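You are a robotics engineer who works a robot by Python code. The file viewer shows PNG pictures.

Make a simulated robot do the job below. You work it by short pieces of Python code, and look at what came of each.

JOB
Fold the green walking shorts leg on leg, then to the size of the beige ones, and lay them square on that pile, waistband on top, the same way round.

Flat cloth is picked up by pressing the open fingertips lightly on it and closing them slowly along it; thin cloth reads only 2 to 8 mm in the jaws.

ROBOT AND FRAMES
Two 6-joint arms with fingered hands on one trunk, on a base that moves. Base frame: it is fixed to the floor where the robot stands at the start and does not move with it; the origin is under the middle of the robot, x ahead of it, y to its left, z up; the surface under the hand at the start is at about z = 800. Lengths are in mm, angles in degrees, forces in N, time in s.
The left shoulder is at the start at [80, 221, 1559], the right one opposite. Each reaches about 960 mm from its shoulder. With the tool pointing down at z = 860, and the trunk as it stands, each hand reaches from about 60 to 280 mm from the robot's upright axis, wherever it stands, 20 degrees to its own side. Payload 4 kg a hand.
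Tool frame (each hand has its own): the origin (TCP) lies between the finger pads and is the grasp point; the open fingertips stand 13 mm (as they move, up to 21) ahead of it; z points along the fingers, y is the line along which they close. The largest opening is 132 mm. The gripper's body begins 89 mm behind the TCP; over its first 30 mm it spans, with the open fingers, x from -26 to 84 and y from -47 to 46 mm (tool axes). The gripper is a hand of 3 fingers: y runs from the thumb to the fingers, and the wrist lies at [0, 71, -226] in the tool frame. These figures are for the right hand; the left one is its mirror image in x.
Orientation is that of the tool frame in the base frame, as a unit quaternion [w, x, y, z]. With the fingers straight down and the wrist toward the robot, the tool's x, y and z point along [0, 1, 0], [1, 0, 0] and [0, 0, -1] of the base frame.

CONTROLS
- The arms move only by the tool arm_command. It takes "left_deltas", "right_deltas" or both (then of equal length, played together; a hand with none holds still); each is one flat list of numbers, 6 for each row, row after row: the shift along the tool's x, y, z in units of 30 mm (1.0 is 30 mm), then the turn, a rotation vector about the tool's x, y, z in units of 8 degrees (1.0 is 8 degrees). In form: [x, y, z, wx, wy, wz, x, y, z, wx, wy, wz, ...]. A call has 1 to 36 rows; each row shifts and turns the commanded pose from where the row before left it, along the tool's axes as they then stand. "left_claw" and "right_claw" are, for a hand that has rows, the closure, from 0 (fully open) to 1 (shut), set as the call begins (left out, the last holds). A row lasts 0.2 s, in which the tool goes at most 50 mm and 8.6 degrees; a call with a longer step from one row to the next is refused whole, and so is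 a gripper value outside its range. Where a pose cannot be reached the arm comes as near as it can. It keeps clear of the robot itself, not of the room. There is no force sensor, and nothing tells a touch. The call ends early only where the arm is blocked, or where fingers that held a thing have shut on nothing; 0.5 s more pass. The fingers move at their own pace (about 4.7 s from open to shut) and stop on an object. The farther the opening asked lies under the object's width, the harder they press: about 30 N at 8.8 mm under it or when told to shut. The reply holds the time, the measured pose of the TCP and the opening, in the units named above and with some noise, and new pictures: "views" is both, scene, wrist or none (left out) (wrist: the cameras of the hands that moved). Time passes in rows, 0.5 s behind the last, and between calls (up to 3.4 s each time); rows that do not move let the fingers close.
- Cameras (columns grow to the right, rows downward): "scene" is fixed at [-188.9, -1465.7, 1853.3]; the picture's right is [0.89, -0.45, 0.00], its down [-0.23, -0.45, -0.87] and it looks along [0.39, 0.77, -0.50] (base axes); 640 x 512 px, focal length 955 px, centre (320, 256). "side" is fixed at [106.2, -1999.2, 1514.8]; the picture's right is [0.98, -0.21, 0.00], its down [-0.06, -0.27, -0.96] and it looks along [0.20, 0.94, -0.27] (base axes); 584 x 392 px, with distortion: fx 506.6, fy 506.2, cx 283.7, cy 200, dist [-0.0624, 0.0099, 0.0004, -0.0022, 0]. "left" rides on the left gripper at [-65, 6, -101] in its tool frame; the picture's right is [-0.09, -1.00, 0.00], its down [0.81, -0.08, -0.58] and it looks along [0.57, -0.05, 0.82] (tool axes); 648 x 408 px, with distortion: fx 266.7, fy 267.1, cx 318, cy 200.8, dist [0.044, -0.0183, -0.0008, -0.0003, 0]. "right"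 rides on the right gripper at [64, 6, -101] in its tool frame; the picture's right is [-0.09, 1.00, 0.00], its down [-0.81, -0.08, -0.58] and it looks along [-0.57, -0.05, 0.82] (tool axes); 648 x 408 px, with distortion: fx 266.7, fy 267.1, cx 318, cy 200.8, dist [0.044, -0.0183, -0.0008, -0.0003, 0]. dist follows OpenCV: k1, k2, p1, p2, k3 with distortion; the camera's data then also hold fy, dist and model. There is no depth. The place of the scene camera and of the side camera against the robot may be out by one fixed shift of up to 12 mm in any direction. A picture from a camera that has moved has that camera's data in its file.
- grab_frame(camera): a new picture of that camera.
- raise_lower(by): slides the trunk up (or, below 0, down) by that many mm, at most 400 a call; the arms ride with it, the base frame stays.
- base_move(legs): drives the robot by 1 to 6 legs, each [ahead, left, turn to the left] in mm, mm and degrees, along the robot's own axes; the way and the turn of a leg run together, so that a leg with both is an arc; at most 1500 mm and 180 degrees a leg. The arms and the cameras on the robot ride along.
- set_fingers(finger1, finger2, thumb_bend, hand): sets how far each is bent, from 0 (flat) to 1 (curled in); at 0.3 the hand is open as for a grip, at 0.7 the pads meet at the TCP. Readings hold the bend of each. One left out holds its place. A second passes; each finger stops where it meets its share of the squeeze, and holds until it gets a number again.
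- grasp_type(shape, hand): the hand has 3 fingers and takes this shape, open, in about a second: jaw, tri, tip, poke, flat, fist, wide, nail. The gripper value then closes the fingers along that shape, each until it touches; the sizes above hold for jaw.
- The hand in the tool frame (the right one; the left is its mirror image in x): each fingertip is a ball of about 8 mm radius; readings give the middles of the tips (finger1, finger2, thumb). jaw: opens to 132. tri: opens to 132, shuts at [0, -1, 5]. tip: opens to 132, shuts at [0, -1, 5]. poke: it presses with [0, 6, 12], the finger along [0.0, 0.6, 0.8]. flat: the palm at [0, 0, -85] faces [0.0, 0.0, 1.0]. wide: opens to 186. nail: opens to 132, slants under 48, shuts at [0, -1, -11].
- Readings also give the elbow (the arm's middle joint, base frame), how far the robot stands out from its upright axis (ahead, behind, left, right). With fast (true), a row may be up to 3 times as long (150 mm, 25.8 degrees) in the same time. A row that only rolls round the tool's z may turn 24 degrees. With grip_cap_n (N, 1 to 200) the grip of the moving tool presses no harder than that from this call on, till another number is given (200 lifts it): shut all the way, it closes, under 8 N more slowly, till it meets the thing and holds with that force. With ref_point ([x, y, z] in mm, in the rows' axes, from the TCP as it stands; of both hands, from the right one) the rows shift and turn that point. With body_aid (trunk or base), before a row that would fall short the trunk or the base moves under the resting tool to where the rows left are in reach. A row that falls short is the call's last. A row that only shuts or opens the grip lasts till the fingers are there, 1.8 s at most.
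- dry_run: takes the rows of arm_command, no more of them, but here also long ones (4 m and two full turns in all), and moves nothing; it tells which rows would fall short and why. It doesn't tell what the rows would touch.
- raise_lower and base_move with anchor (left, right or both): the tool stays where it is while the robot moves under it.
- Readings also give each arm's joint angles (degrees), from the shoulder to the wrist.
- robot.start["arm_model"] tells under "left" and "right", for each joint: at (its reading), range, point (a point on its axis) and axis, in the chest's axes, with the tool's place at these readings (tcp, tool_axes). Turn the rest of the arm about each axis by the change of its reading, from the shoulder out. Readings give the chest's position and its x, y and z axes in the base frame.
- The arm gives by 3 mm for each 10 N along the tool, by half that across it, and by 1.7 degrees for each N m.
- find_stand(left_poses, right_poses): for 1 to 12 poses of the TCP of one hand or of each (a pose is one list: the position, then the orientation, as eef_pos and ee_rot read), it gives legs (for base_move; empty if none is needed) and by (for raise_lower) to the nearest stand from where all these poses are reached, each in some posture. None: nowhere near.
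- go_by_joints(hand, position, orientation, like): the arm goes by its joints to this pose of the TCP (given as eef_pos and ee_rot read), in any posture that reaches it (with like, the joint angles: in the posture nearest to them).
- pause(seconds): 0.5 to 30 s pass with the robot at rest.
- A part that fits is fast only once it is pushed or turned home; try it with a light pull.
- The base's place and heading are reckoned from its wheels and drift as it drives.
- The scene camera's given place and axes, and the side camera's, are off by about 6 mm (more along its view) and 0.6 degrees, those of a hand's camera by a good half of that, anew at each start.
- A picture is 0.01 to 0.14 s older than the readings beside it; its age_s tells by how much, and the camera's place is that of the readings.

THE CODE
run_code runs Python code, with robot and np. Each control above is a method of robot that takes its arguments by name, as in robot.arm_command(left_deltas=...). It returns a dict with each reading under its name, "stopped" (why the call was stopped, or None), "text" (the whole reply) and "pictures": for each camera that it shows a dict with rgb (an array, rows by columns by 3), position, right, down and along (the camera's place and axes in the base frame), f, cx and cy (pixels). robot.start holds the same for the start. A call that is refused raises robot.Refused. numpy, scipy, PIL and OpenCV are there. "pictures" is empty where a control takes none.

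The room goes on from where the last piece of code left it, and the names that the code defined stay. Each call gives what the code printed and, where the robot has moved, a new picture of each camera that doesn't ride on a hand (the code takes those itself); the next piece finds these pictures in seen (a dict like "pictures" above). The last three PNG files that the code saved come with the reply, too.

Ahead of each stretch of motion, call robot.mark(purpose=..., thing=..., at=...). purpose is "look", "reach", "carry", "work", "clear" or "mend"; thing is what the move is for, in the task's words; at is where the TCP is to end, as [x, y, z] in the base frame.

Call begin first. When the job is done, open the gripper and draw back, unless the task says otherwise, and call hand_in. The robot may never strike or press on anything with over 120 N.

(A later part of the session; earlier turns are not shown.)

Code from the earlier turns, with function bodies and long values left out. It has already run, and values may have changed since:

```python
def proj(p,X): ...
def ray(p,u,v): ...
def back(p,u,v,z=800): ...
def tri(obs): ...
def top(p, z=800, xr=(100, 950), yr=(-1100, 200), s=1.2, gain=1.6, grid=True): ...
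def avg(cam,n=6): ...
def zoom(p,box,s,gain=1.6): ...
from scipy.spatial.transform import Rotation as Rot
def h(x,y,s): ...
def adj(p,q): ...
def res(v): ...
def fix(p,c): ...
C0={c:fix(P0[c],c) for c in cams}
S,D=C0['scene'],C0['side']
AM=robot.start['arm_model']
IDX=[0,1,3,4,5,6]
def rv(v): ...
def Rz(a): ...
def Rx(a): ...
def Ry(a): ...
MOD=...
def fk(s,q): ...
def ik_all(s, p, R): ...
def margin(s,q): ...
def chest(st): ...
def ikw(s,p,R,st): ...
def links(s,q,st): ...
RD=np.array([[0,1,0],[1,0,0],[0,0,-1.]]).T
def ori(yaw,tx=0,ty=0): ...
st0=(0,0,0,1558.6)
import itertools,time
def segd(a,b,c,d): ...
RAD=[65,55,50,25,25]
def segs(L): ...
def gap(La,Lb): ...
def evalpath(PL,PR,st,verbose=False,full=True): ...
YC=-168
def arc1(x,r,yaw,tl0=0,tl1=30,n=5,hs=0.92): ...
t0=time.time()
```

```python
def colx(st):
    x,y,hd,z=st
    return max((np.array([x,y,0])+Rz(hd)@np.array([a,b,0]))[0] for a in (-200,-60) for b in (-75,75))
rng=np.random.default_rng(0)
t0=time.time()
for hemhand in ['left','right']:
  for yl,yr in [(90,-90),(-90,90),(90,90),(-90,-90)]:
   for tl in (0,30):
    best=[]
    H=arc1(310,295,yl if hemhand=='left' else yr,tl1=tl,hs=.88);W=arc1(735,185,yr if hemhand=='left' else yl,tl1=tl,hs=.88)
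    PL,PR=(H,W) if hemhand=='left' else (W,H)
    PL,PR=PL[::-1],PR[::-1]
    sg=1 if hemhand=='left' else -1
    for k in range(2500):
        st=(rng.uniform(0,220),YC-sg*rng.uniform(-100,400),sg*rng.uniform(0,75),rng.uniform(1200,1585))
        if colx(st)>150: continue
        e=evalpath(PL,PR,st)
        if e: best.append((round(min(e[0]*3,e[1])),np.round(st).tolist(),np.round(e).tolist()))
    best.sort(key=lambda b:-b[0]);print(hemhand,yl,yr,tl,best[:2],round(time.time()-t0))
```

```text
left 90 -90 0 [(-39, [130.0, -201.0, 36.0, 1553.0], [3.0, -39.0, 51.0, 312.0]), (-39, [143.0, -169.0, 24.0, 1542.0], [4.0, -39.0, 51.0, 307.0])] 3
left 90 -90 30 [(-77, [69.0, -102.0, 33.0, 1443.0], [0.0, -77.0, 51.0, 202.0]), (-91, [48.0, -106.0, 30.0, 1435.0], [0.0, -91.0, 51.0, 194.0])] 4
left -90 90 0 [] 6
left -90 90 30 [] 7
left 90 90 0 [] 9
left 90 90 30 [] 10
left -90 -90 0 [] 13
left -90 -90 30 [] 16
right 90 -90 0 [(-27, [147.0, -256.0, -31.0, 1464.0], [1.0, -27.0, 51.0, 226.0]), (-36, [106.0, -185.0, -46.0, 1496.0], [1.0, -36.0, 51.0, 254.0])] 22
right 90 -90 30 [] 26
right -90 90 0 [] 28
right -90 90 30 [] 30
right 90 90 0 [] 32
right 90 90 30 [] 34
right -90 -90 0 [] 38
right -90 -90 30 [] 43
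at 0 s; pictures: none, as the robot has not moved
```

```python
def halves(x,r,yaw,d,tl1,hs=.95,tm=0):
    a0=np.arccos(d/r);A=[];B=[]
    for f in (0,.5,1):
        a=a0*f;A.append((np.array([x,YC-r*np.cos(a),815+hs*r*np.sin(a)]),ori(yaw,tx=-tm*f)))
        B.append((np.array([x,YC+r*np.cos(a),815+hs*r*np.sin(a)]),ori(yaw,tx=-tl1+(tl1-tm)*f)))
    return A,B
t0=time.time()
for hemhand in ['left','right']:
  for yl,yr in [(90,-90),(-90,90),(90,90),(-90,-90)]:
   for tl in (0,30):
    d=125
    best=[]
    H=halves(310,295,yl if hemhand=='left' else yr,d,tl);W=halves(735,185,yr if hemhand=='left' else yl,d,tl)
    PL,PR=(H,W) if hemhand=='left' else (W,H)
    sg=1 if hemhand=='left' else -1
    for k in range(2000):
        st=(rng.uniform(0,220),YC-d-sg*rng.uniform(-100,400),sg*rng.uniform(0,65),rng.uniform(1250,1585))
        if colx(st)>150: continue
        e2=evalpath(PL[1],PR[1],(st[0],st[1]+2*d,st[2],st[3]))
        if not e2: continue
        e=evalpath(PL[0],PR[0],st)
        if e:
            e=np.minimum(e,e2);best.append((round(min(e[0]*3,e[1])),np.round(st).tolist(),np.round(e).tolist()))
    best.sort(key=lambda b:-b[0]);print(hemhand,yl,yr,tl,best[:3],round(time.time()-t0))
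```

```text
left 90 -90 0 [(32, [111.0, -374.0, 27.0, 1531.0], [11.0, 45.0, 51.0, 290.0]), (28, [71.0, -368.0, 40.0, 1553.0], [13.0, 28.0, 51.0, 311.0]), (28, [95.0, -367.0, 38.0, 1574.0], [9.0, 43.0, 51.0, 332.0])] 4
left 90 -90 30 [(17, [143.0, -339.0, 39.0, 1562.0], [9.0, 17.0, 51.0, 320.0]), (7, [102.0, -377.0, 44.0, 1526.0], [2.0, 9.0, 51.0, 285.0]), (1, [59.0, -379.0, 49.0, 1525.0], [4.0, 1.0, 51.0, 286.0])] 8
left -90 90 0 [] 10
left -90 90 30 [] 11
left 90 90 0 [(13, [124.0, -368.0, 53.0, 1563.0], [6.0, 13.0, 85.0, 322.0]), (2, [158.0, -286.0, 30.0, 1533.0], [2.0, 2.0, 85.0, 292.0]), (-3, [69.0, -383.0, 54.0, 1529.0], [5.0, -3.0, 85.0, 290.0])] 14
left 90 90 30 [(-46, [122.0, -264.0, 48.0, 1475.0], [0.0, -46.0, 85.0, 234.0]), (-52, [103.0, -221.0, 60.0, 1530.0], [2.0, -52.0, 86.0, 289.0]), (-53, [119.0, -241.0, 50.0, 1470.0], [2.0, -53.0, 85.0, 229.0])] 15
left -90 -90 0 [(8, [71.0, -628.0, 63.0, 1460.0], [3.0, 28.0, 51.0, 224.0]), (4, [97.0, -573.0, 54.0, 1513.0], [1.0, 30.0, 51.0, 272.0]), (2, [105.0, -572.0, 62.0, 1489.0], [1.0, 10.0, 51.0, 249.0])] 18
left -90 -90 30 [] 21
right 90 -90 0 [(41, [134.0, -261.0, -27.0, 1576.0], [16.0, 41.0, 51.0, 335.0]), (39, [150.0, -274.0, -22.0, 1573.0], [14.0, 39.0, 51.0, 332.0]), (36, [179.0, -279.0, -20.0, 1578.0], [12.0, 41.0, 51.0, 338.0])] 27
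right 90 -90 30 [(31, [133.0, -192.0, -30.0, 1553.0], [10.0, 35.0, 51.0, 312.0]), (24, [144.0, -192.0, -28.0, 1542.0], [8.0, 37.0, 51.0, 302.0]), (18, [161.0, -230.0, -20.0, 1548.0], [6.0, 28.0, 51.0, 307.0])] 32
right -90 90 0 [] 34
right -90 90 30 [] 35
right 90 90 0 [(26, [101.0, 72.0, -63.0, 1493.0], [9.0, 61.0, 52.0, 253.0]), (7, [90.0, -9.0, -62.0, 1499.0], [2.0, 10.0, 52.0, 260.0]), (6, [127.0, -51.0, -50.0, 1561.0], [2.0, 34.0, 51.0, 320.0])] 38
right 90 90 30 [(2, [87.0, 105.0, -57.0, 1422.0], [1.0, 51.0, 51.0, 182.0]), (-16, [52.0, 36.0, -65.0, 1465.0], [4.0, -16.0, 52.0, 235.0]), (-33, [34.0, -12.0, -64.0, 1491.0], [3.0, -33.0, 52.0, 268.0])] 39
right -90 -90 0 [(8, [176.0, -332.0, -19.0, 1562.0], [7.0, 8.0, 85.0, 321.0]), (5, [167.0, -306.0, -17.0, 1520.0], [2.0, 8.0, 85.0, 279.0]), (2, [165.0, -332.0, -25.0, 1568.0], [8.0, 2.0, 85.0, 327.0])] 43
right -90 -90 30 [(-21, [153.0, -277.0, -34.0, 1551.0], [4.0, -21.0, 85.0, 312.0]), (-26, [124.0, -235.0, -44.0, 1533.0], [2.0, -26.0, 85.0, 292.0]), (-28, [106.0, -254.0, -44.0, 1551.0], [6.0, -28.0, 85.0, 309.0])] 48
at 0 s; pictures: none, as the robot has not moved
```

```python
from scipy.optimize import minimize
YC=-169
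# (y, height over the pinch level) along the fold, hem hand and waist hand
HEM=[(-444,0),(-420,75),(-380,140),(-320,195),(-215,205),(-110,195),(-30,150),(40,90),(85,35),(100,5)]
WAI=[(-333,0),(-322,42),(-300,78),(-268,108),(-170,118),(-85,108),(-50,85),(-25,52),(-14,22),(-12,5)]
TIL=[0,0,0,0,0,0,-8,-18,-27,-30]
def f1(tscale=1):
    PR=[(np.array([305,y,813+z]),ori(-90,tx=t*tscale)) for (y,z),t in zip(HEM,TIL)]
    PL=[(np.array([738,y,813+z]),ori(90,tx=t*tscale)) for (y,z),t in zip(WAI,TIL)]
    return PL,PR
def score(PL,PR,st):
    e=evalpath(PL,PR,st)
    if not e: return -500
    return min(e[0]*3,e[1],150-colx(st)+40)
for ts in (0,1):
  PL,PR=f1(ts)
  for D_ in (0,120,200):
    def sc(st):
        if st[3]>1580: return -500
        if D_==0: return score(PL[::-1],PR[::-1],st)
        a=score(PL[5:],PR[5:],(st[0],st[1]+D_,st[2],st[3]))
        return a if a<-400 else min(a,score(PL[:4],PR[:4],st))
    c=[]
    for k in range(600):
        st=(rng.uniform(50,220),rng.uniform(-350,50),rng.uniform(-55,0),rng.uniform(1400,1580));c.append((sc(st),st))
    c.sort(key=lambda b:-b[0])
    r=minimize(lambda v:-sc(v),c[0][1],method='Nelder-Mead',options=dict(maxfev=150,initial_simplex=np.array(c[0][1])+np.vstack([np.zeros(4),np.diag([20,20,4,-20])])))
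    print(ts,D_,round(-r.fun),r.x.round())
```

```text
0 0 25 [ 194. -180.  -21. 1580.]
0 120 55 [ 153. -181.  -28. 1564.]
0 200 71 [ 126. -221.  -33. 1567.]
1 0 5 [ 193. -107.  -28. 1555.]
1 120 37 [ 176. -155.  -23. 1560.]
1 200 51 [ 145. -183.  -28. 1551.]
at 0 s; pictures: none, as the robot has not moved
```

```python
def backy(p,u,v,y):
    d=ray(p,u,v);return p['position']+d*(y-p['position'][1])/d[1]
def vert(o1,o2):
    A=[];b=[]
    for p,u,v in (o1,o2):
        d=ray(p,u,v)[:2];n=np.array([-d[1],d[0]]);A.append(n);b.append(n@p['position'][:2])
    return np.linalg.solve(A,b)
print('leg left edge',vert((S,224,500),(D,250,355)),' (width from side)',backy(D,250,355,230),backy(D,256,355,230))
print('column',[backy(D,u,v,-60).round() for u,v in [(104,160),(133,160),(124,368),(150,368)]], backy(D,140,160,60).round())
print('base top',[backy(D,u,v,y).round() for u,v,y in [(170,383,-290),(190,323,290)]])
print('brace',[backy(D,u,v,-790).round() for u,v in [(312,339),(437,392)]])
def legclr(st,leg=(407,232)):
    q=Rz(-st[2])@np.array([leg[0]-st[0],leg[1]-st[1],0]);return q.round()
PL,PR=f1(1)
for A,D_ in [((140,-215,-28,1555),190),((150,-225,-26,1555),190),((150,-210,-26,1555),170)]:
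    B=(A[0],A[1]+D_,A[2],A[3])
    print(A,np.round(evalpath(PL[:4],PR[:4],A)),np.round(evalpath(PL[5:],PR[5:],B) or 0),legclr(B),round(colx(B)))
```

```text
leg left edge [394.29147962 255.65709785]  (width from side) [390.97364933 230.          30.26673184] [421.75008659 230.          26.09268148]
column [array([-175.,  -60., 1127.]), array([ -71.,  -60., 1122.]), array([-185.,  -60.,  230.]), array([-78., -60., 216.])] [ -55.   60. 1096.]
base top [array([  12., -290.,  293.]), array([102., 290., 214.])]
brace [array([ 435., -790.,  738.]), array([ 845., -790.,  491.])]
(140, -215, -28, 1555) [ 19. 151.  48. 327.] [ 10.  36.  48. 314.] [115. 352.   0.] 122
(150, -225, -26, 1555) [ 17. 148.  48. 327.] [ 13.  33.  48. 314.] [114. 353.   0.] 129
(150, -210, -26, 1555) [ 17. 159.  48. 328.] [ 12.  31.  48. 314.] [112. 357.   0.] 129
at 0 s; pictures: none, as the robot has not moved
```

```python
from scipy.interpolate import PchipInterpolator, CubicSpline
from scipy.spatial.transform import RotationSpline, Slerp
LAST=dict(robot.start)
def q2R(q): return Rot.from_quat([q[1],q[2],q[3],q[0]]).as_matrix()
def R2q(R): x,y,z,w=Rot.from_matrix(R).as_quat();return [w,x,y,z]
def meas(s): return np.array(LAST[s+'_eef_pos'],float),q2R(LAST[s+'_ee_rot'])
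def stand(): x,y,hd=LAST['robot x, y, heading'];return (x,y,hd,LAST['chest position'][2]+3)
CMD={s:meas(s) for s in ['left','right']}
def sync():
    for s in ['left','right']: CMD[s]=meas(s)
def rows(s,path):
    p,R=CMD[s];out=[]
    for p2,R2 in path:
        out+=list(R.T@(np.array(p2)-p)/30)+list(np.degrees(Rot.from_matrix(R.T@R2).as_rotvec())/8);p,R=np.array(p2,float),R2
    return [float(round(v,5)) for v in out]
def plan(W,v=40,w=7,n=None,ease=True):
    # W: {hand:[(p,R),...]} equal counts; starts from CMD; smooth, synchronised rows
    full={s:[CMD[s]]+[(np.array(p,float),R) for p,R in W[s]] for s in W}
    m=len(next(iter(full.values())));d=np.zeros(m-1)
    for s,f in full.items():
        for i in range(m-1):
            d[i]=max(d[i],np.linalg.norm(f[i+1][0]-f[i][0])/v,np.degrees(Rot.from_matrix(f[i][1].T@f[i+1][1]).magnitude())/w,1e-3)
    T=np.r_[0,np.cumsum(d)]
    if n is None: n=int(np.ceil(T[-1]))+(2 if ease else 0)
    wv=np.ones(n)
    if ease and n>=5: wv[[0,-1]]=.35;wv[[1,-2]]=.75
    t=np.minimum(np.cumsum(wv)/wv.sum()*T[-1],T[-1]);out={}
    for s,f in full.items():
        Pp=PchipInterpolator(T,np.array([a for a,_ in f]))(t);Rr=Slerp(T,Rot.from_matrix([b for _,b in f]))(t).as_matrix()
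        out[s]=list(zip(Pp,Rr))
    return out
def show(r=None):
    r=r or LAST
    print('t',r['time_s'],'stopped',r['stopped'],'base',r['robot x, y, heading'],'chest z',r['chest position'][2])
    for s in ['left','right']:
        p,R=meas(s);print(' ',s,p,'err',(p-CMD[s][0]).round(1),'%.1fdeg'%np.degrees(Rot.from_matrix(R@CMD[s][1].T).magnitude()),'gap',r[s+'_finger_gap'],'tips',r[s+'_fingertips'],'q',r[s+'_joint angles'])
def check(pl,st=None,verbose=False):
    n=len(next(iter(pl.values())))
    print('rows',n,'margin,gap,wall,elbow',np.round(evalpath(pl.get('left',[CMD['left']]*n),pl.get('right',[CMD['right']]*n),st or stand(),verbose=verbose) or -1))
def dry(pl):
    r=robot.dry_run(**{s+'_deltas':rows(s,pl[s]) for s in pl});print(r['text'][:900])
def go(pl,**kw):
    global LAST
    r=robot.arm_command(**{s+'_deltas':rows(s,pl[s]) for s in pl},**kw);LAST=r
    for s in pl: CMD[s]=(np.array(pl[s][-1][0],float),pl[s][-1][1])
    show(r)
    if r['stopped']: print(r['text'])
    return r
A=(140,-210,-28)
def rel(p,R,A): return Rz(-A[2])@(np.array(p,float)-[A[0],A[1],0]),Rz(-A[2])@R
tl=rel([685,-335,895],ori(90),A);tr=rel([310,-450,895],ori(-90),A);print(tl[0],tr[0])
pl=plan(dict(left=[([590,215,935],ori(40)),tl],right=[([535,-215,925],ori(-35)),tr]),v=40,w=8)
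check(pl,verbose=True);dry(pl)
```

```text
[539.89038346 145.49355261 895.        ] [ 262.77426585 -132.09725661  895.        ]
[600. 221. 942.] [   0.   41.   31.    2. -112.    3.] [ 597. -221.  941.] [   0.   40.   33.    1. -113.    2.] m 2 gap 264 wall 149 elbow 436
[599. 220. 941.] [   1.   41.   32.    5. -113.    8.] [ 590. -220.  939.] [   1.   38.   37.    5. -115.    7.] m 0 gap 266 wall 151 elbow 425
[597. 220. 940.] [   2.   40.   34.   10. -113.   15.] [ 579. -220.  935.] [   2.   34.   43.    9. -116.   14.] m -1 gap 269 wall 155 elbow 409
[595. 218. 939.] [   2.   38.   37.   15. -112.   22.] [ 566. -218.  932.] [   2.   31.   48.   13. -117.   21.] m -2 gap 274 wall 160 elbow 394
[593. 217. 937.] [   3.   36.   40.   19. -111.   30.] [ 552. -217.  928.] [   3.   27.   54.   18. -117.   28.] m -2 gap 281 wall 167 elbow 380
[590. 215. 935.] [   4.   34.   43.   23. -110.   37.] [ 536. -215.  925.] [   4.   23.   60.   22. -117.   35.] m -2 gap 290 wall 175 elbow 366
[587. 213. 933.] [   4.   32.   47.   27. -108.   45.] [ 518. -213.  922.] [   4.   19.   65.   23. -117.   38.] m -2 gap 297 wall 185 elbow 355
[584. 209. 930.] [   5.   29.   50.   31. -106.   52.] [ 498. -208.  919.] [   4.   15.   70.   25. -117.   41.] m -2 gap 300 wall 196 elbow 345
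[580. 205. 927.] [   5.   27.   54.   34. -102.   59.] [ 476. -203.  916.] [   4.   11.   75.   27. -117.   45.] m -2 gap 294 wall 208 elbow 337
[576. 199. 924.] [  5.  24.  58.  36. -99.  66.] [ 452. -196.  913.] [   4.    7.   80.   29. -116.   48.] m -1 gap 287 wall 212 elbow 329
[571. 192. 920.] [  4.  21.  61.  38. -95.  73.] [ 426. -188.  910.] [   3.    2.   85.   30. -115.   51.] m 0 gap 280 wall 215 elbow 324
[565. 184. 916.] [  4.  19.  64.  40. -90.  80.] [ 398. -179.  907.] [   2.   -3.   90.   32. -113.   55.] m 2 gap 272 wall 220 elbow 321
[560. 176. 911.] [  3.  16.  68.  40. -85.  87.] [ 368. -169.  904.] [   1.   -7.   94.   33. -110.   58.] m 5 gap 266 wall 227 elbow 320
[554. 167. 906.] [  2.  13.  70.  40. -79.  94.] [ 336. -158.  901.] [  -1.  -13.   99.   34. -107.   61.] m 8 gap 261 wall 235 elbow 323
[547. 157. 901.] [  0.  11.  73.  39. -73. 101.] [ 302. -146.  898.] [  -3.  -18.  102.   36. -103.   65.] m 12 gap 258 wall 244 elbow 328
[542. 149. 897.] [ -1.   9.  75.  38. -68. 107.] [ 275. -137.  896.] [ -5. -22. 105.  37. -99.  67.] m 16 gap 258 wall 252 elbow 333
[540. 145. 895.] [ -2.   8.  75.  38. -66. 110.] [ 263. -132.  895.] [ -7. -24. 106.  37. -97.  69.] m 18 gap 259 wall 256 elbow 332
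rows 17 margin,gap,wall,elbow [ -2. 258. 149. 320.]
right hand would fall short: row 2, 3, 4, 5, 6, 7, 8, 9, 10, 11, 12, 13, 14, 15, 16, 17 (row 2: joint 5 at its end (1 is at the shoulder); short by 5.0 mm and 3.0 degrees; another posture of the arm reaches the last pose; with body_aid the robot looks for a place from which the rows are in reach)
left fingertips at the last pose, as now bent (base frame): [[514.0, 217.0, 891.0], [492.0, 205.0, 891.0], [573.0, 79.0, 892.0]]
right fingertips at the last pose, as now bent (base frame): [[306.0, -192.0, 891.0], [285.0, -203.0, 891.0], [226.0, -66.0, 891.0]]
at 0 s; pictures: scene, side
```

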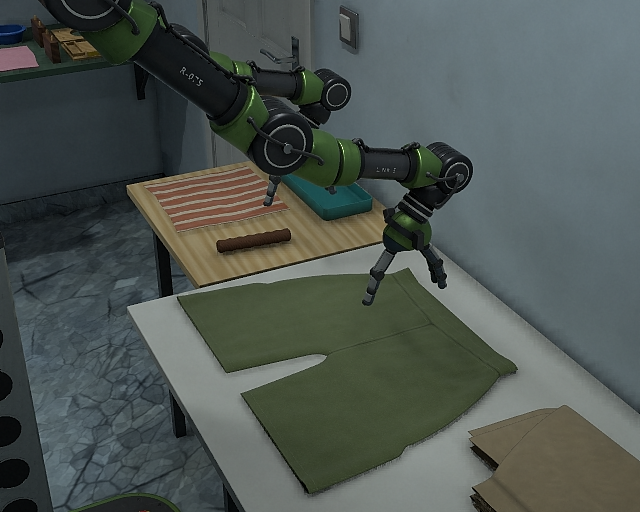

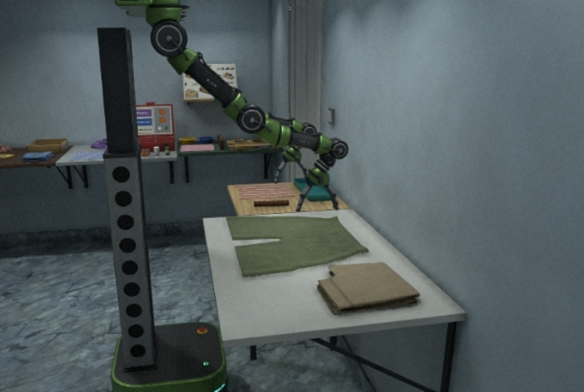

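```python
def fkw(s,q,st):
    c,Rc=chest(st);p,R,_,_=fk(s,q);return Rc@p+c,Rc@R
def jplan(T,n,st=None):
    st=st or stand();out={}
    wv=np.ones(n);wv[[0,-1]]=.35;wv[[1,-2]]=.75;t=np.cumsum(wv)/wv.sum()
    for s,(p,R) in T.items():
        q0=ikw(s,*CMD[s],st)[0];q1=ikw(s,p,R,st)[0]
        out[s]=[]
        for f in t:
            pp,RR=fkw(s,q0+(q1-q0)*f,st);out[s].append((pp,Rot.from_matrix(RR).as_matrix()))
        out[s][-1]=(np.array(p,float),R)
    return out
pl=jplan(dict(left=tl,right=tr),19)
check(pl,verbose=True);dry(pl)
for s in pl: a=np.array(rows(s,pl[s])).reshape(-1,6);print(np.linalg.norm(a[:,:3],axis=1).max()*30,np.linalg.norm(a[:,3:],axis=1).max()*8)
```

```text
[602. 221. 938.] [  -0.   41.   31.    1. -111.    2.] [ 597. -219.  937.] [  -0.   40.   33.    1. -113.    1.] m 2 gap 260 wall 151 elbow 434
[606. 221. 932.] [  -0.   39.   33.    2. -109.    7.] [ 589. -214.  925.] [  -0.   37.   36.    2. -112.    4.] m 3 gap 254 wall 156 elbow 421
[610. 221. 924.] [  -0.   37.   36.    5. -107.   13.] [ 576. -208.  910.] [  -1.   33.   41.    5. -111.    8.] m 4 gap 247 wall 164 elbow 405
[613. 221. 917.] [  -0.   36.   39.    7. -104.   20.] [ 562. -202.  897.] [  -1.   29.   45.    7. -110.   12.] m 5 gap 243 wall 172 elbow 390
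[615. 220. 911.] [  -1.   34.   41.    9. -101.   26.] [ 547. -196.  885.] [  -2.   26.   49.    9. -109.   16.] m 6 gap 242 wall 180 elbow 376
[615. 220. 906.] [ -1.  32.  44.  11. -99.  33.] [ 530. -191.  875.] [  -2.   22.   54.   11. -108.   20.] m 7 gap 243 wall 189 elbow 364
[613. 219. 902.] [ -1.  30.  46.  13. -96.  39.] [ 512. -186.  867.] [  -2.   18.   58.   13. -107.   24.] m 8 gap 246 wall 198 elbow 353
[611. 217. 898.] [ -1.  28.  49.  16. -93.  45.] [ 493. -180.  861.] [  -3.   14.   62.   15. -106.   28.] m 9 gap 248 wall 207 elbow 343
[607. 214. 895.] [ -1.  26.  52.  18. -91.  52.] [ 473. -175.  856.] [  -3.   10.   67.   18. -106.   32.] m 9 gap 244 wall 208 elbow 336
[602. 211. 892.] [ -1.  24.  54.  20. -88.  58.] [ 452. -170.  853.] [  -4.    7.   71.   20. -105.   36.] m 10 gap 241 wall 209 elbow 329
[596. 207. 890.] [ -1.  22.  57.  22. -85.  64.] [ 431. -165.  851.] [  -4.    3.   75.   22. -104.   40.] m 11 gap 239 wall 210 elbow 325
[589. 202. 888.] [ -1.  20.  59.  24. -83.  71.] [ 408. -161.  852.] [  -4.   -1.   80.   24. -103.   44.] m 12 gap 239 wall 213 elbow 322
[581. 195. 887.] [ -1.  18.  62.  26. -80.  77.] [ 385. -156.  854.] [  -5.   -5.   84.   26. -102.   48.] m 13 gap 240 wall 217 elbow 320
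[573. 188. 887.] [ -1.  16.  65.  29. -77.  83.] [ 361. -151.  858.] [  -5.   -8.   88.   28. -101.   52.] m 14 gap 241 wall 222 elbow 320
[565. 179. 887.] [ -2.  14.  67.  31. -75.  90.] [ 338. -147.  864.] [  -6.  -12.   93.   31. -100.   56.] m 15 gap 244 wall 229 elbow 322
[557. 169. 888.] [ -2.  12.  70.  33. -72.  96.] [ 313. -142.  872.] [ -6. -16.  97.  33. -99.  60.] m 16 gap 248 wall 237 elbow 326
[549. 158. 891.] [ -2.  10.  72.  35. -69. 103.] [ 289. -137.  882.] [ -6. -20. 101.  35. -98.  64.] m 17 gap 253 wall 246 elbow 331
[543. 150. 894.] [ -2.   9.  74.  37. -67. 107.] [ 271. -134.  891.] [ -7. -23. 105.  36. -98.  67.] m 17 gap 257 wall 253 elbow 333
[540. 145. 895.] [ -2.   8.  75.  38. -66. 110.] [ 263. -132.  895.] [ -7. -24. 106.  37. -97.  69.] m 18 gap 259 wall 256 elbow 332
rows 19 margin,gap,wall,elbow [  2. 239. 151. 320.]
every row is in reach
left fingertips at the last pose, as now bent (base frame): [[514.0, 217.0, 891.0], [493.0, 205.0, 891.0], [573.0, 79.0, 892.0]]
right fingertips at the last pose, as now bent (base frame): [[306.0, -192.0, 891.0], [285.0, -203.0, 891.0], [226.0, -66.0, 891.0]]
13.820857465077918 7.6975462168148105
26.464899174000262 3.8104612751739126
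at 0 s; pictures: scene, side
```

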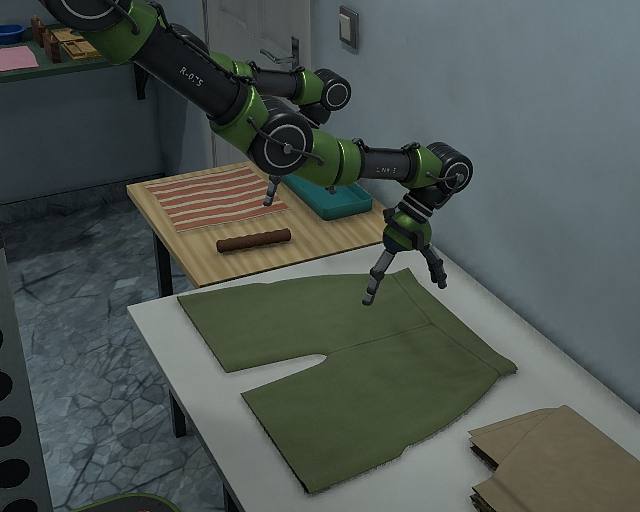

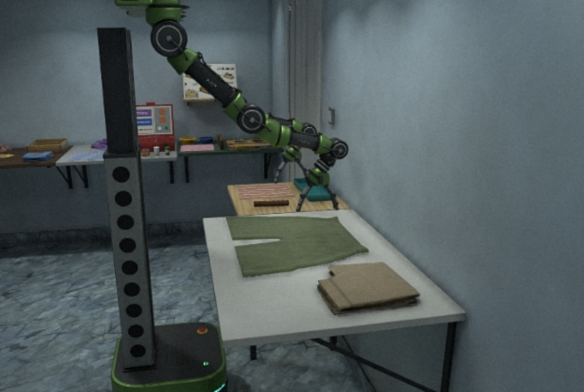

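```python
robot.mark(purpose='reach',thing='right side of the green shorts (hem and waist corners)',at=[310,-450,895])
go(pl,left_claw=0.68,right_claw=0.68)
def drive(T,**kw):
    global LAST
    x,y,hd=LAST['robot x, y, heading'];dth=T[2]-hd
    v=Rz(-hd-dth/2)@np.array([T[0]-x,T[1]-y,0]);k=np.sinc(dth/360)
    leg=[float(v[0]/k),float(v[1]/k),float(dth)];print('leg',np.round(leg,1))
    LAST=robot.base_move(legs=[leg],**kw);sync();show()
    if LAST['stopped']: print(LAST['text'])
drive(A)
def cam(c,n=3): return fix(avg(c,n),c)
L1,R1=cam('left'),cam('right')
zoom(L1,(0,0,648,408),2,2).save('l.png');zoom(R1,(0,0,648,408),2,2).save('r.png')
```

```text
t 5.2 stopped None base [-0.4, -0.1, 0.1] chest z 1558.6
  left [537.6 145.6 895.9] err [-2.3  0.1  0.9] 0.1deg gap 41.6 tips [[-12.4, 29.0, 5.1], [11.8, 29.3, 5.4], [-0.1, -30.2, 3.6]] q [-1.7, 7.4, 0.0, 77.2, 37.3, -67.0, 110.3]
  right [ 260.9 -131.9  895.8] err [-1.9  0.2  0.8] 0.3deg gap 41.2 tips [[12.1, 28.3, 4.1], [-11.8, 29.2, 5.0], [-0.6, -29.9, 4.3]] q [-7.0, -24.5, 0.0, 107.4, 37.4, -97.4, 69.2]
leg [ 188.7 -171.6  -28.1]
t 7.8 stopped None base [142.2, -213.0, -28.1] chest z 1558.5
  left [ 684.3 -336.6  896.4] err [0. 0. 0.] 0.0deg gap 41.6 tips [[-12.4, 29.0, 5.1], [11.8, 29.3, 5.4], [-0.1, -30.2, 3.6]] q [-1.7, 7.4, 0.0, 77.3, 37.3, -67.1, 110.3]
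  right [ 309.1 -451.6  896. ] err [0. 0. 0.] 0.0deg gap 41.2 tips [[12.1, 28.3, 4.1], [-11.8, 29.2, 5.0], [-0.6, -29.9, 4.3]] q [-7.0, -24.6, 0.0, 107.4, 37.4, -97.4, 69.2]
at 8 s; pictures: scene, side, l.png, r.png
```

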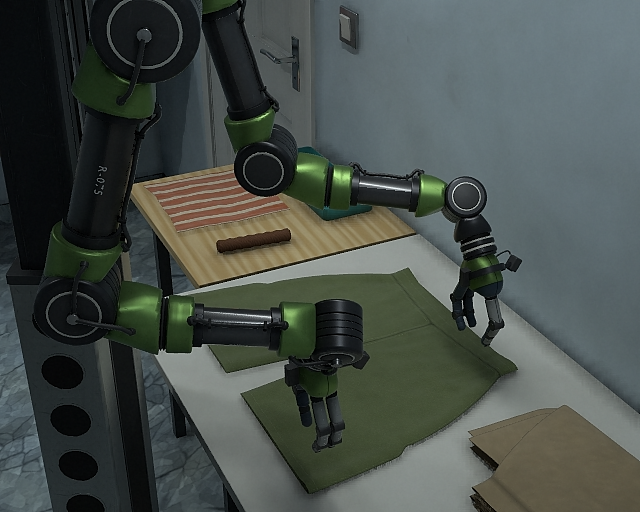

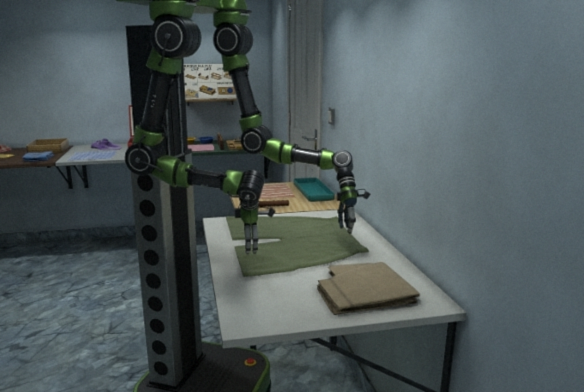

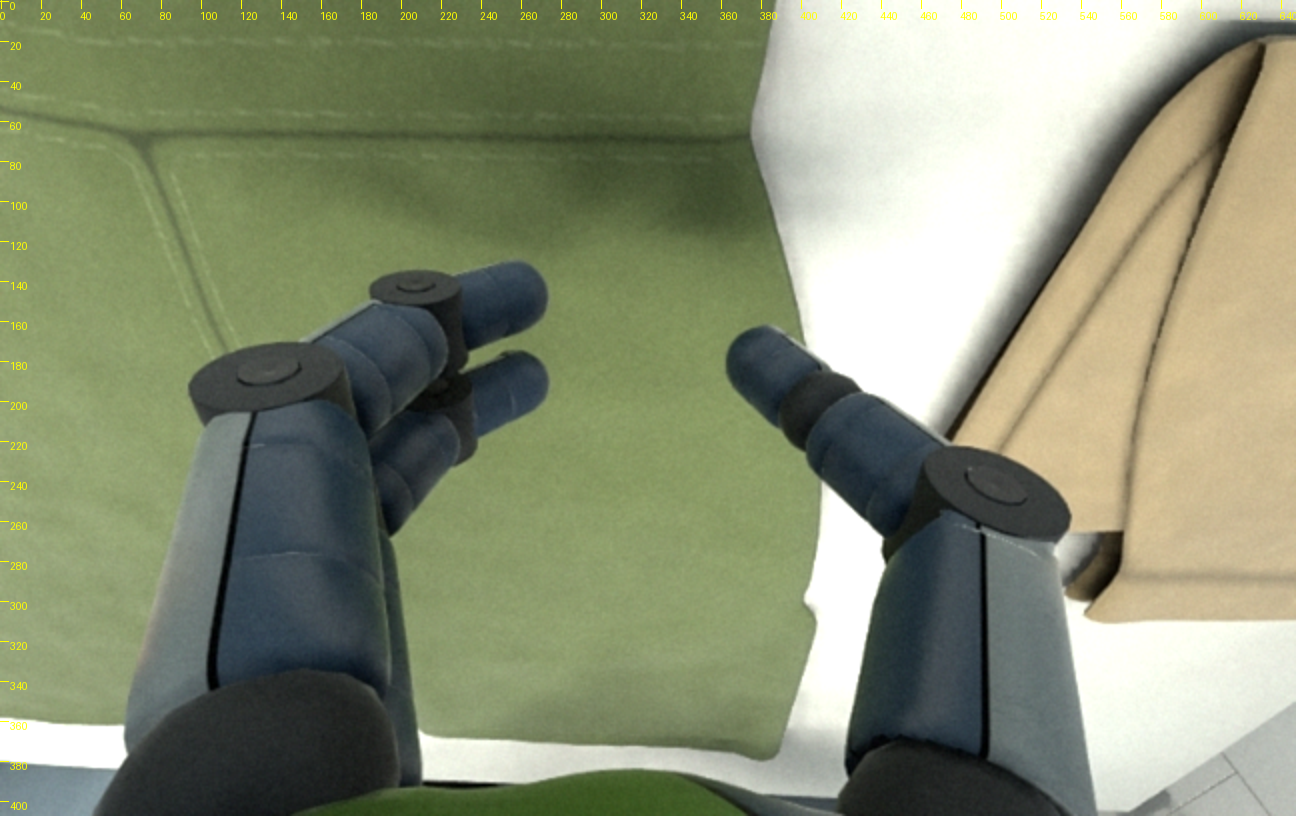

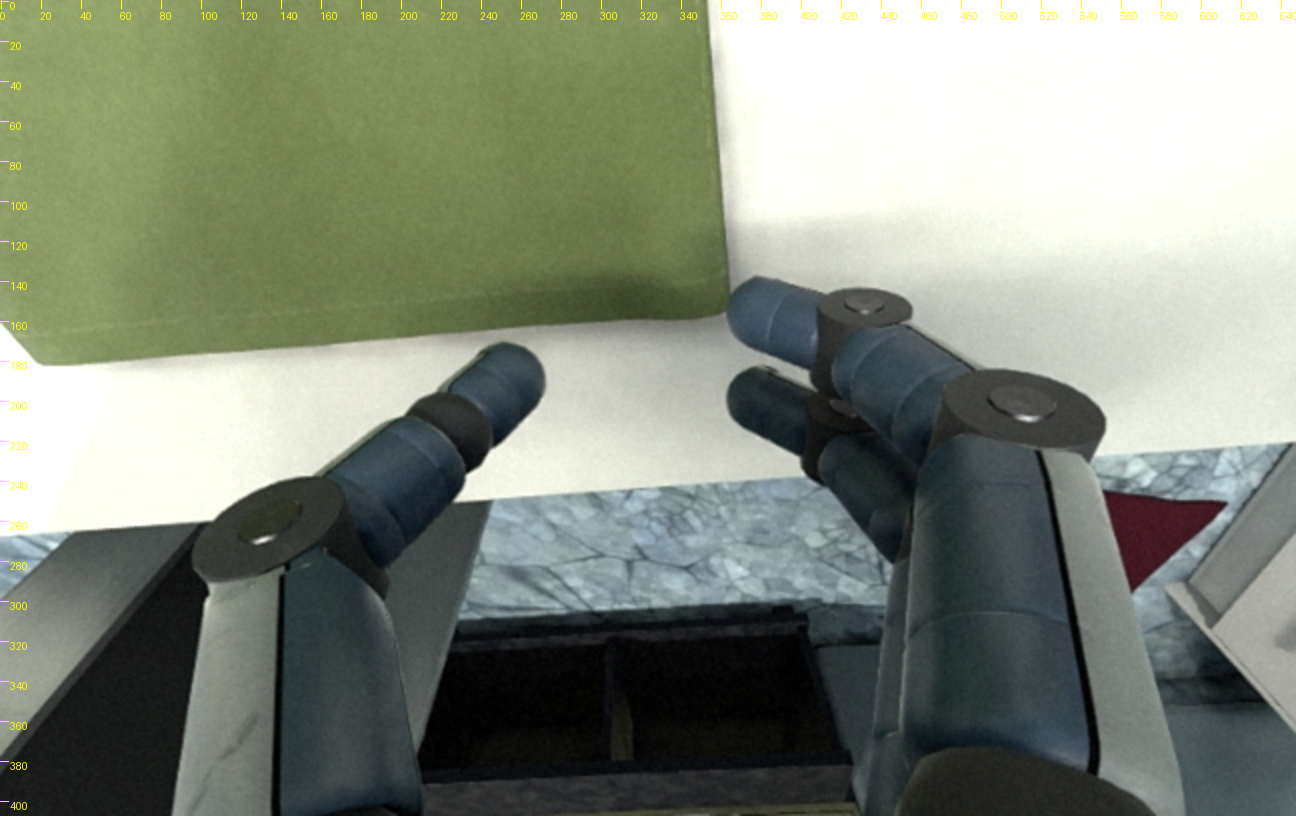

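```python
print('hem corner',tri([(R1,363,155),(L1,387,378),(S,308.8,492.8)]))
print('hem inner',tri([(R1,18.5,181),(L1,211,367),(S,240.2,393.5)]))
print('wseam',tri([(L1,374.5,68),(C0['right'],432.8,223.8),(S,499.5,375.1)]))
print('junc',tri([(L1,72.5,68),(C0['right'],443.5,18.5),(S,431.5,322.9)]))
print('pile fold',tri([(L1,633,20),(C0['right'],448.2,304.8),(S,564.5,404.5)]))
print('pile waist',tri([(L1,541,305),(C0['right'],277.8,347.8),(S,471.5,486.9)]))
top(L1,z=806,xr=(150,850),yr=(-750,-50),s=1.6,gain=1.6).save('l.png')
top(R1,z=805,xr=(150,450),yr=(-650,-150),s=2.4,gain=1.6).save('r.png')
print('red thing',back(R1,612,251,0).round(),back(R1,552,246,0).round(),'other',back(R1,583,294,0).round(),back(R1,400,305,0).round())
```

```text
hem corner (array([ 282.34673424, -483.34463117,  807.73228401]), [np.float64(1.9882040656051718), np.float64(0.6757870040293888), np.float64(1.3725140376572607)])
hem inner (array([ 283.75905671, -204.43075392,  803.54671687]), [np.float64(1.722263584744849), np.float64(1.7067831121612098), np.float64(1.6274471923079237)])
wseam (array([ 721.45151225, -368.28909979,  806.43441684]), [np.float64(0.9198666351354372), np.float64(0.22228956025106722), np.float64(0.9816922228218079)])
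junc (array([ 701.01979028, -172.06361843,  804.66306073]), [np.float64(3.037615343334121), np.float64(1.3913774988342749), np.float64(3.091109889022527)])
pile fold (array([ 757.60277396, -501.64976054,  821.68380951]), [np.float64(2.1137932830560406), np.float64(2.0745920337311503), np.float64(0.26634354435163754)])
pile waist (array([ 503.73611421, -596.81252161,  821.02529821]), [np.float64(3.2790791949173155), np.float64(1.9908599339059425), np.float64(1.7871638770982399)])
red thing [ -770. -1848.     0.] [ -705. -1535.     0.] other [-1122. -1860.     0.] [-1142.  -817.     0.]
at 8 s; pictures: l.png, r.png
```

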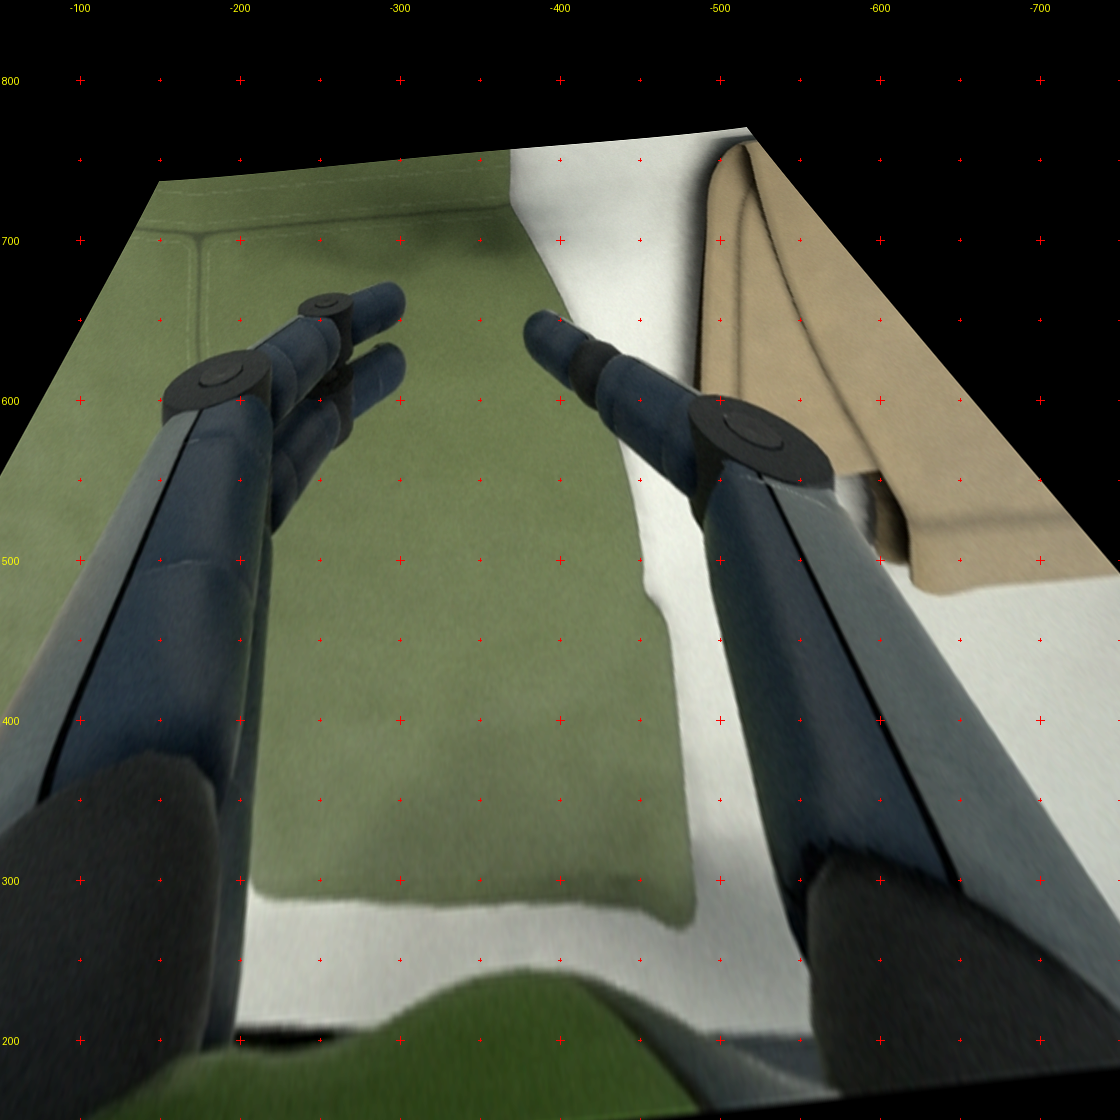

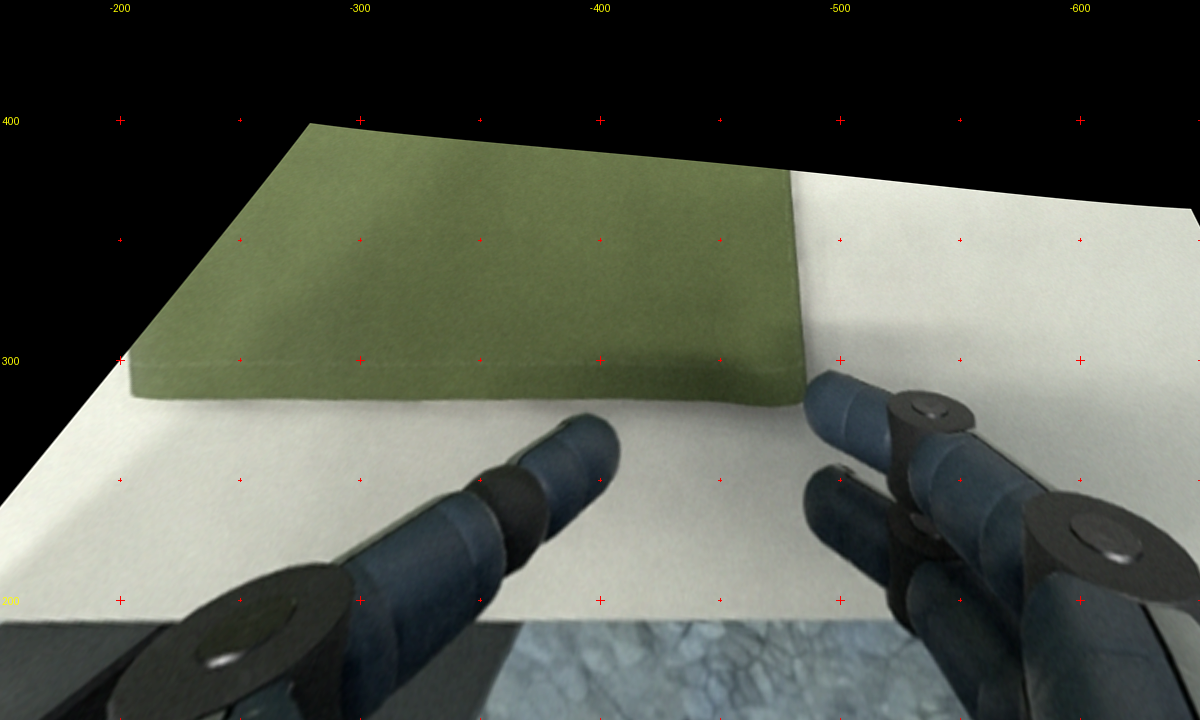

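```python
robot.mark(purpose='reach',thing='right side of the green shorts (hem and waist corners)',at=[307,-466,813])
pl=plan(dict(left=[([730,-349,850],ori(90)),([736,-351,826],ori(90)),([736,-351,813],ori(90))],
             right=[([307,-465,850],ori(-90)),([307,-466,826],ori(-90)),([307,-466,813],ori(-90))]),v=16)
check(pl);go(pl)
L2,R2=cam('left'),cam('right')
zoom(L2,(120,40,520,320),3,2).save('l.png');zoom(R2,(120,40,520,320),3,2).save('r.png')
```

```text
rows 9 margin,gap,wall,elbow [ 18. 265.  50. 330.]
t 10.2 stopped None base [142.1, -212.8, -28.1] chest z 1558.9
  left [ 737.  -351.4  815.8] err [ 1.  -0.4  2.8] 0.3deg gap 42.4 tips [[-12.4, 29.0, 5.1], [11.8, 29.3, 5.4], [-0.1, -30.2, 3.6]] q [-0.2, 24.9, 0.0, 37.3, 46.3, -51.1, 91.8]
  right [ 307.4 -466.   815.4] err [0.4 0.  2.4] 0.5deg gap 41.6 tips [[12.1, 28.3, 4.1], [-11.8, 29.2, 5.0], [-0.6, -29.9, 4.3]] q [-3.0, -19.5, 0.0, 89.5, 36.0, -89.9, 58.1]
at 10 s; pictures: scene, side, l.png, r.png
```

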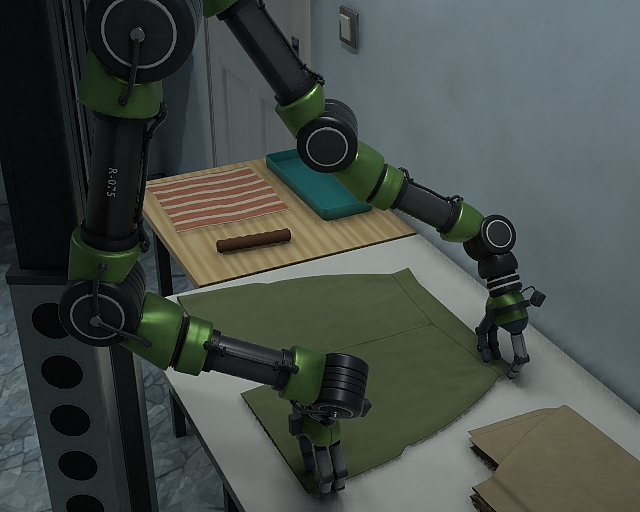

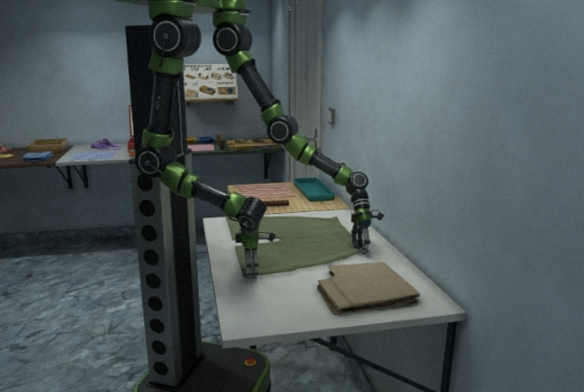

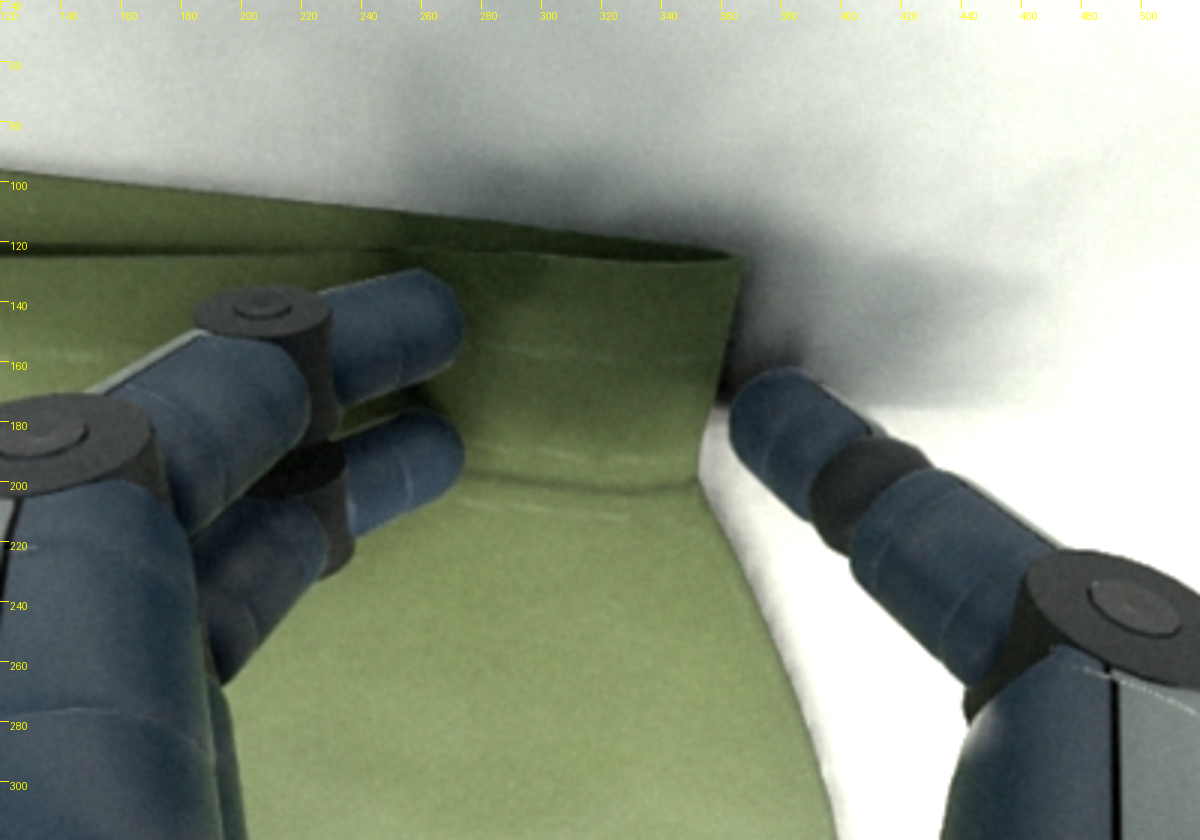

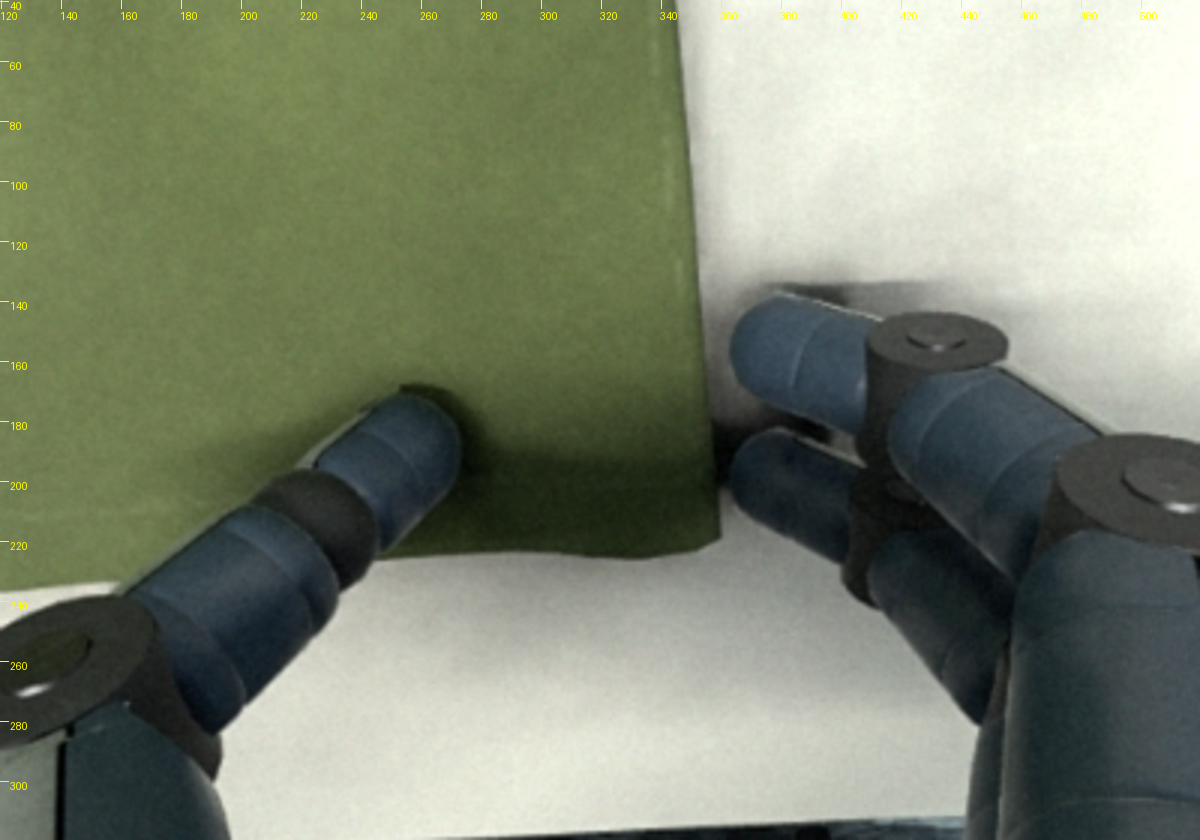

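```python
robot.mark(purpose='reach',thing='pinch the right side of the green shorts',at=[307,-452,813])
def lin(s,d,n,hold=0):
    p,R=CMD[s];d=np.array(d,float)
    return [(p+d*(i+1)/n,R) for i in range(n)]+[(p+d,R)]*hold
pl=dict(left=lin('left',[0,14,0],7,4),right=lin('right',[0,14,0],7,4))
go(pl,left_claw=1,right_claw=1)
L3,R3=cam('left'),cam('right')
zoom(L3,(120,40,520,320),3,2.3).save('l.png');zoom(R3,(120,40,520,320),3,2.3).save('r.png')
```

```text
t 12.7 stopped None base [142.2, -212.9, -28.1] chest z 1558.6
  left [ 737.1 -338.   815.3] err [ 1.1 -1.   2.3] 0.2deg gap 6.0 tips [[-12.0, 11.9, 4.2], [12.2, 13.0, 3.7], [-0.6, -2.3, 1.6]] q [1.3, 23.0, 0.0, 40.4, 45.8, -52.9, 91.6]
  right [ 308.6 -451.7  814.7] err [1.6 0.3 1.7] 0.5deg gap 3.2 tips [[12.4, 1.8, 3.5], [-11.7, 1.1, 3.4], [0.3, -12.2, 1.5]] q [-6.7, -20.3, 0.0, 90.1, 37.1, -87.5, 60.6]
at 13 s; pictures: scene, side, l.png, r.png
```

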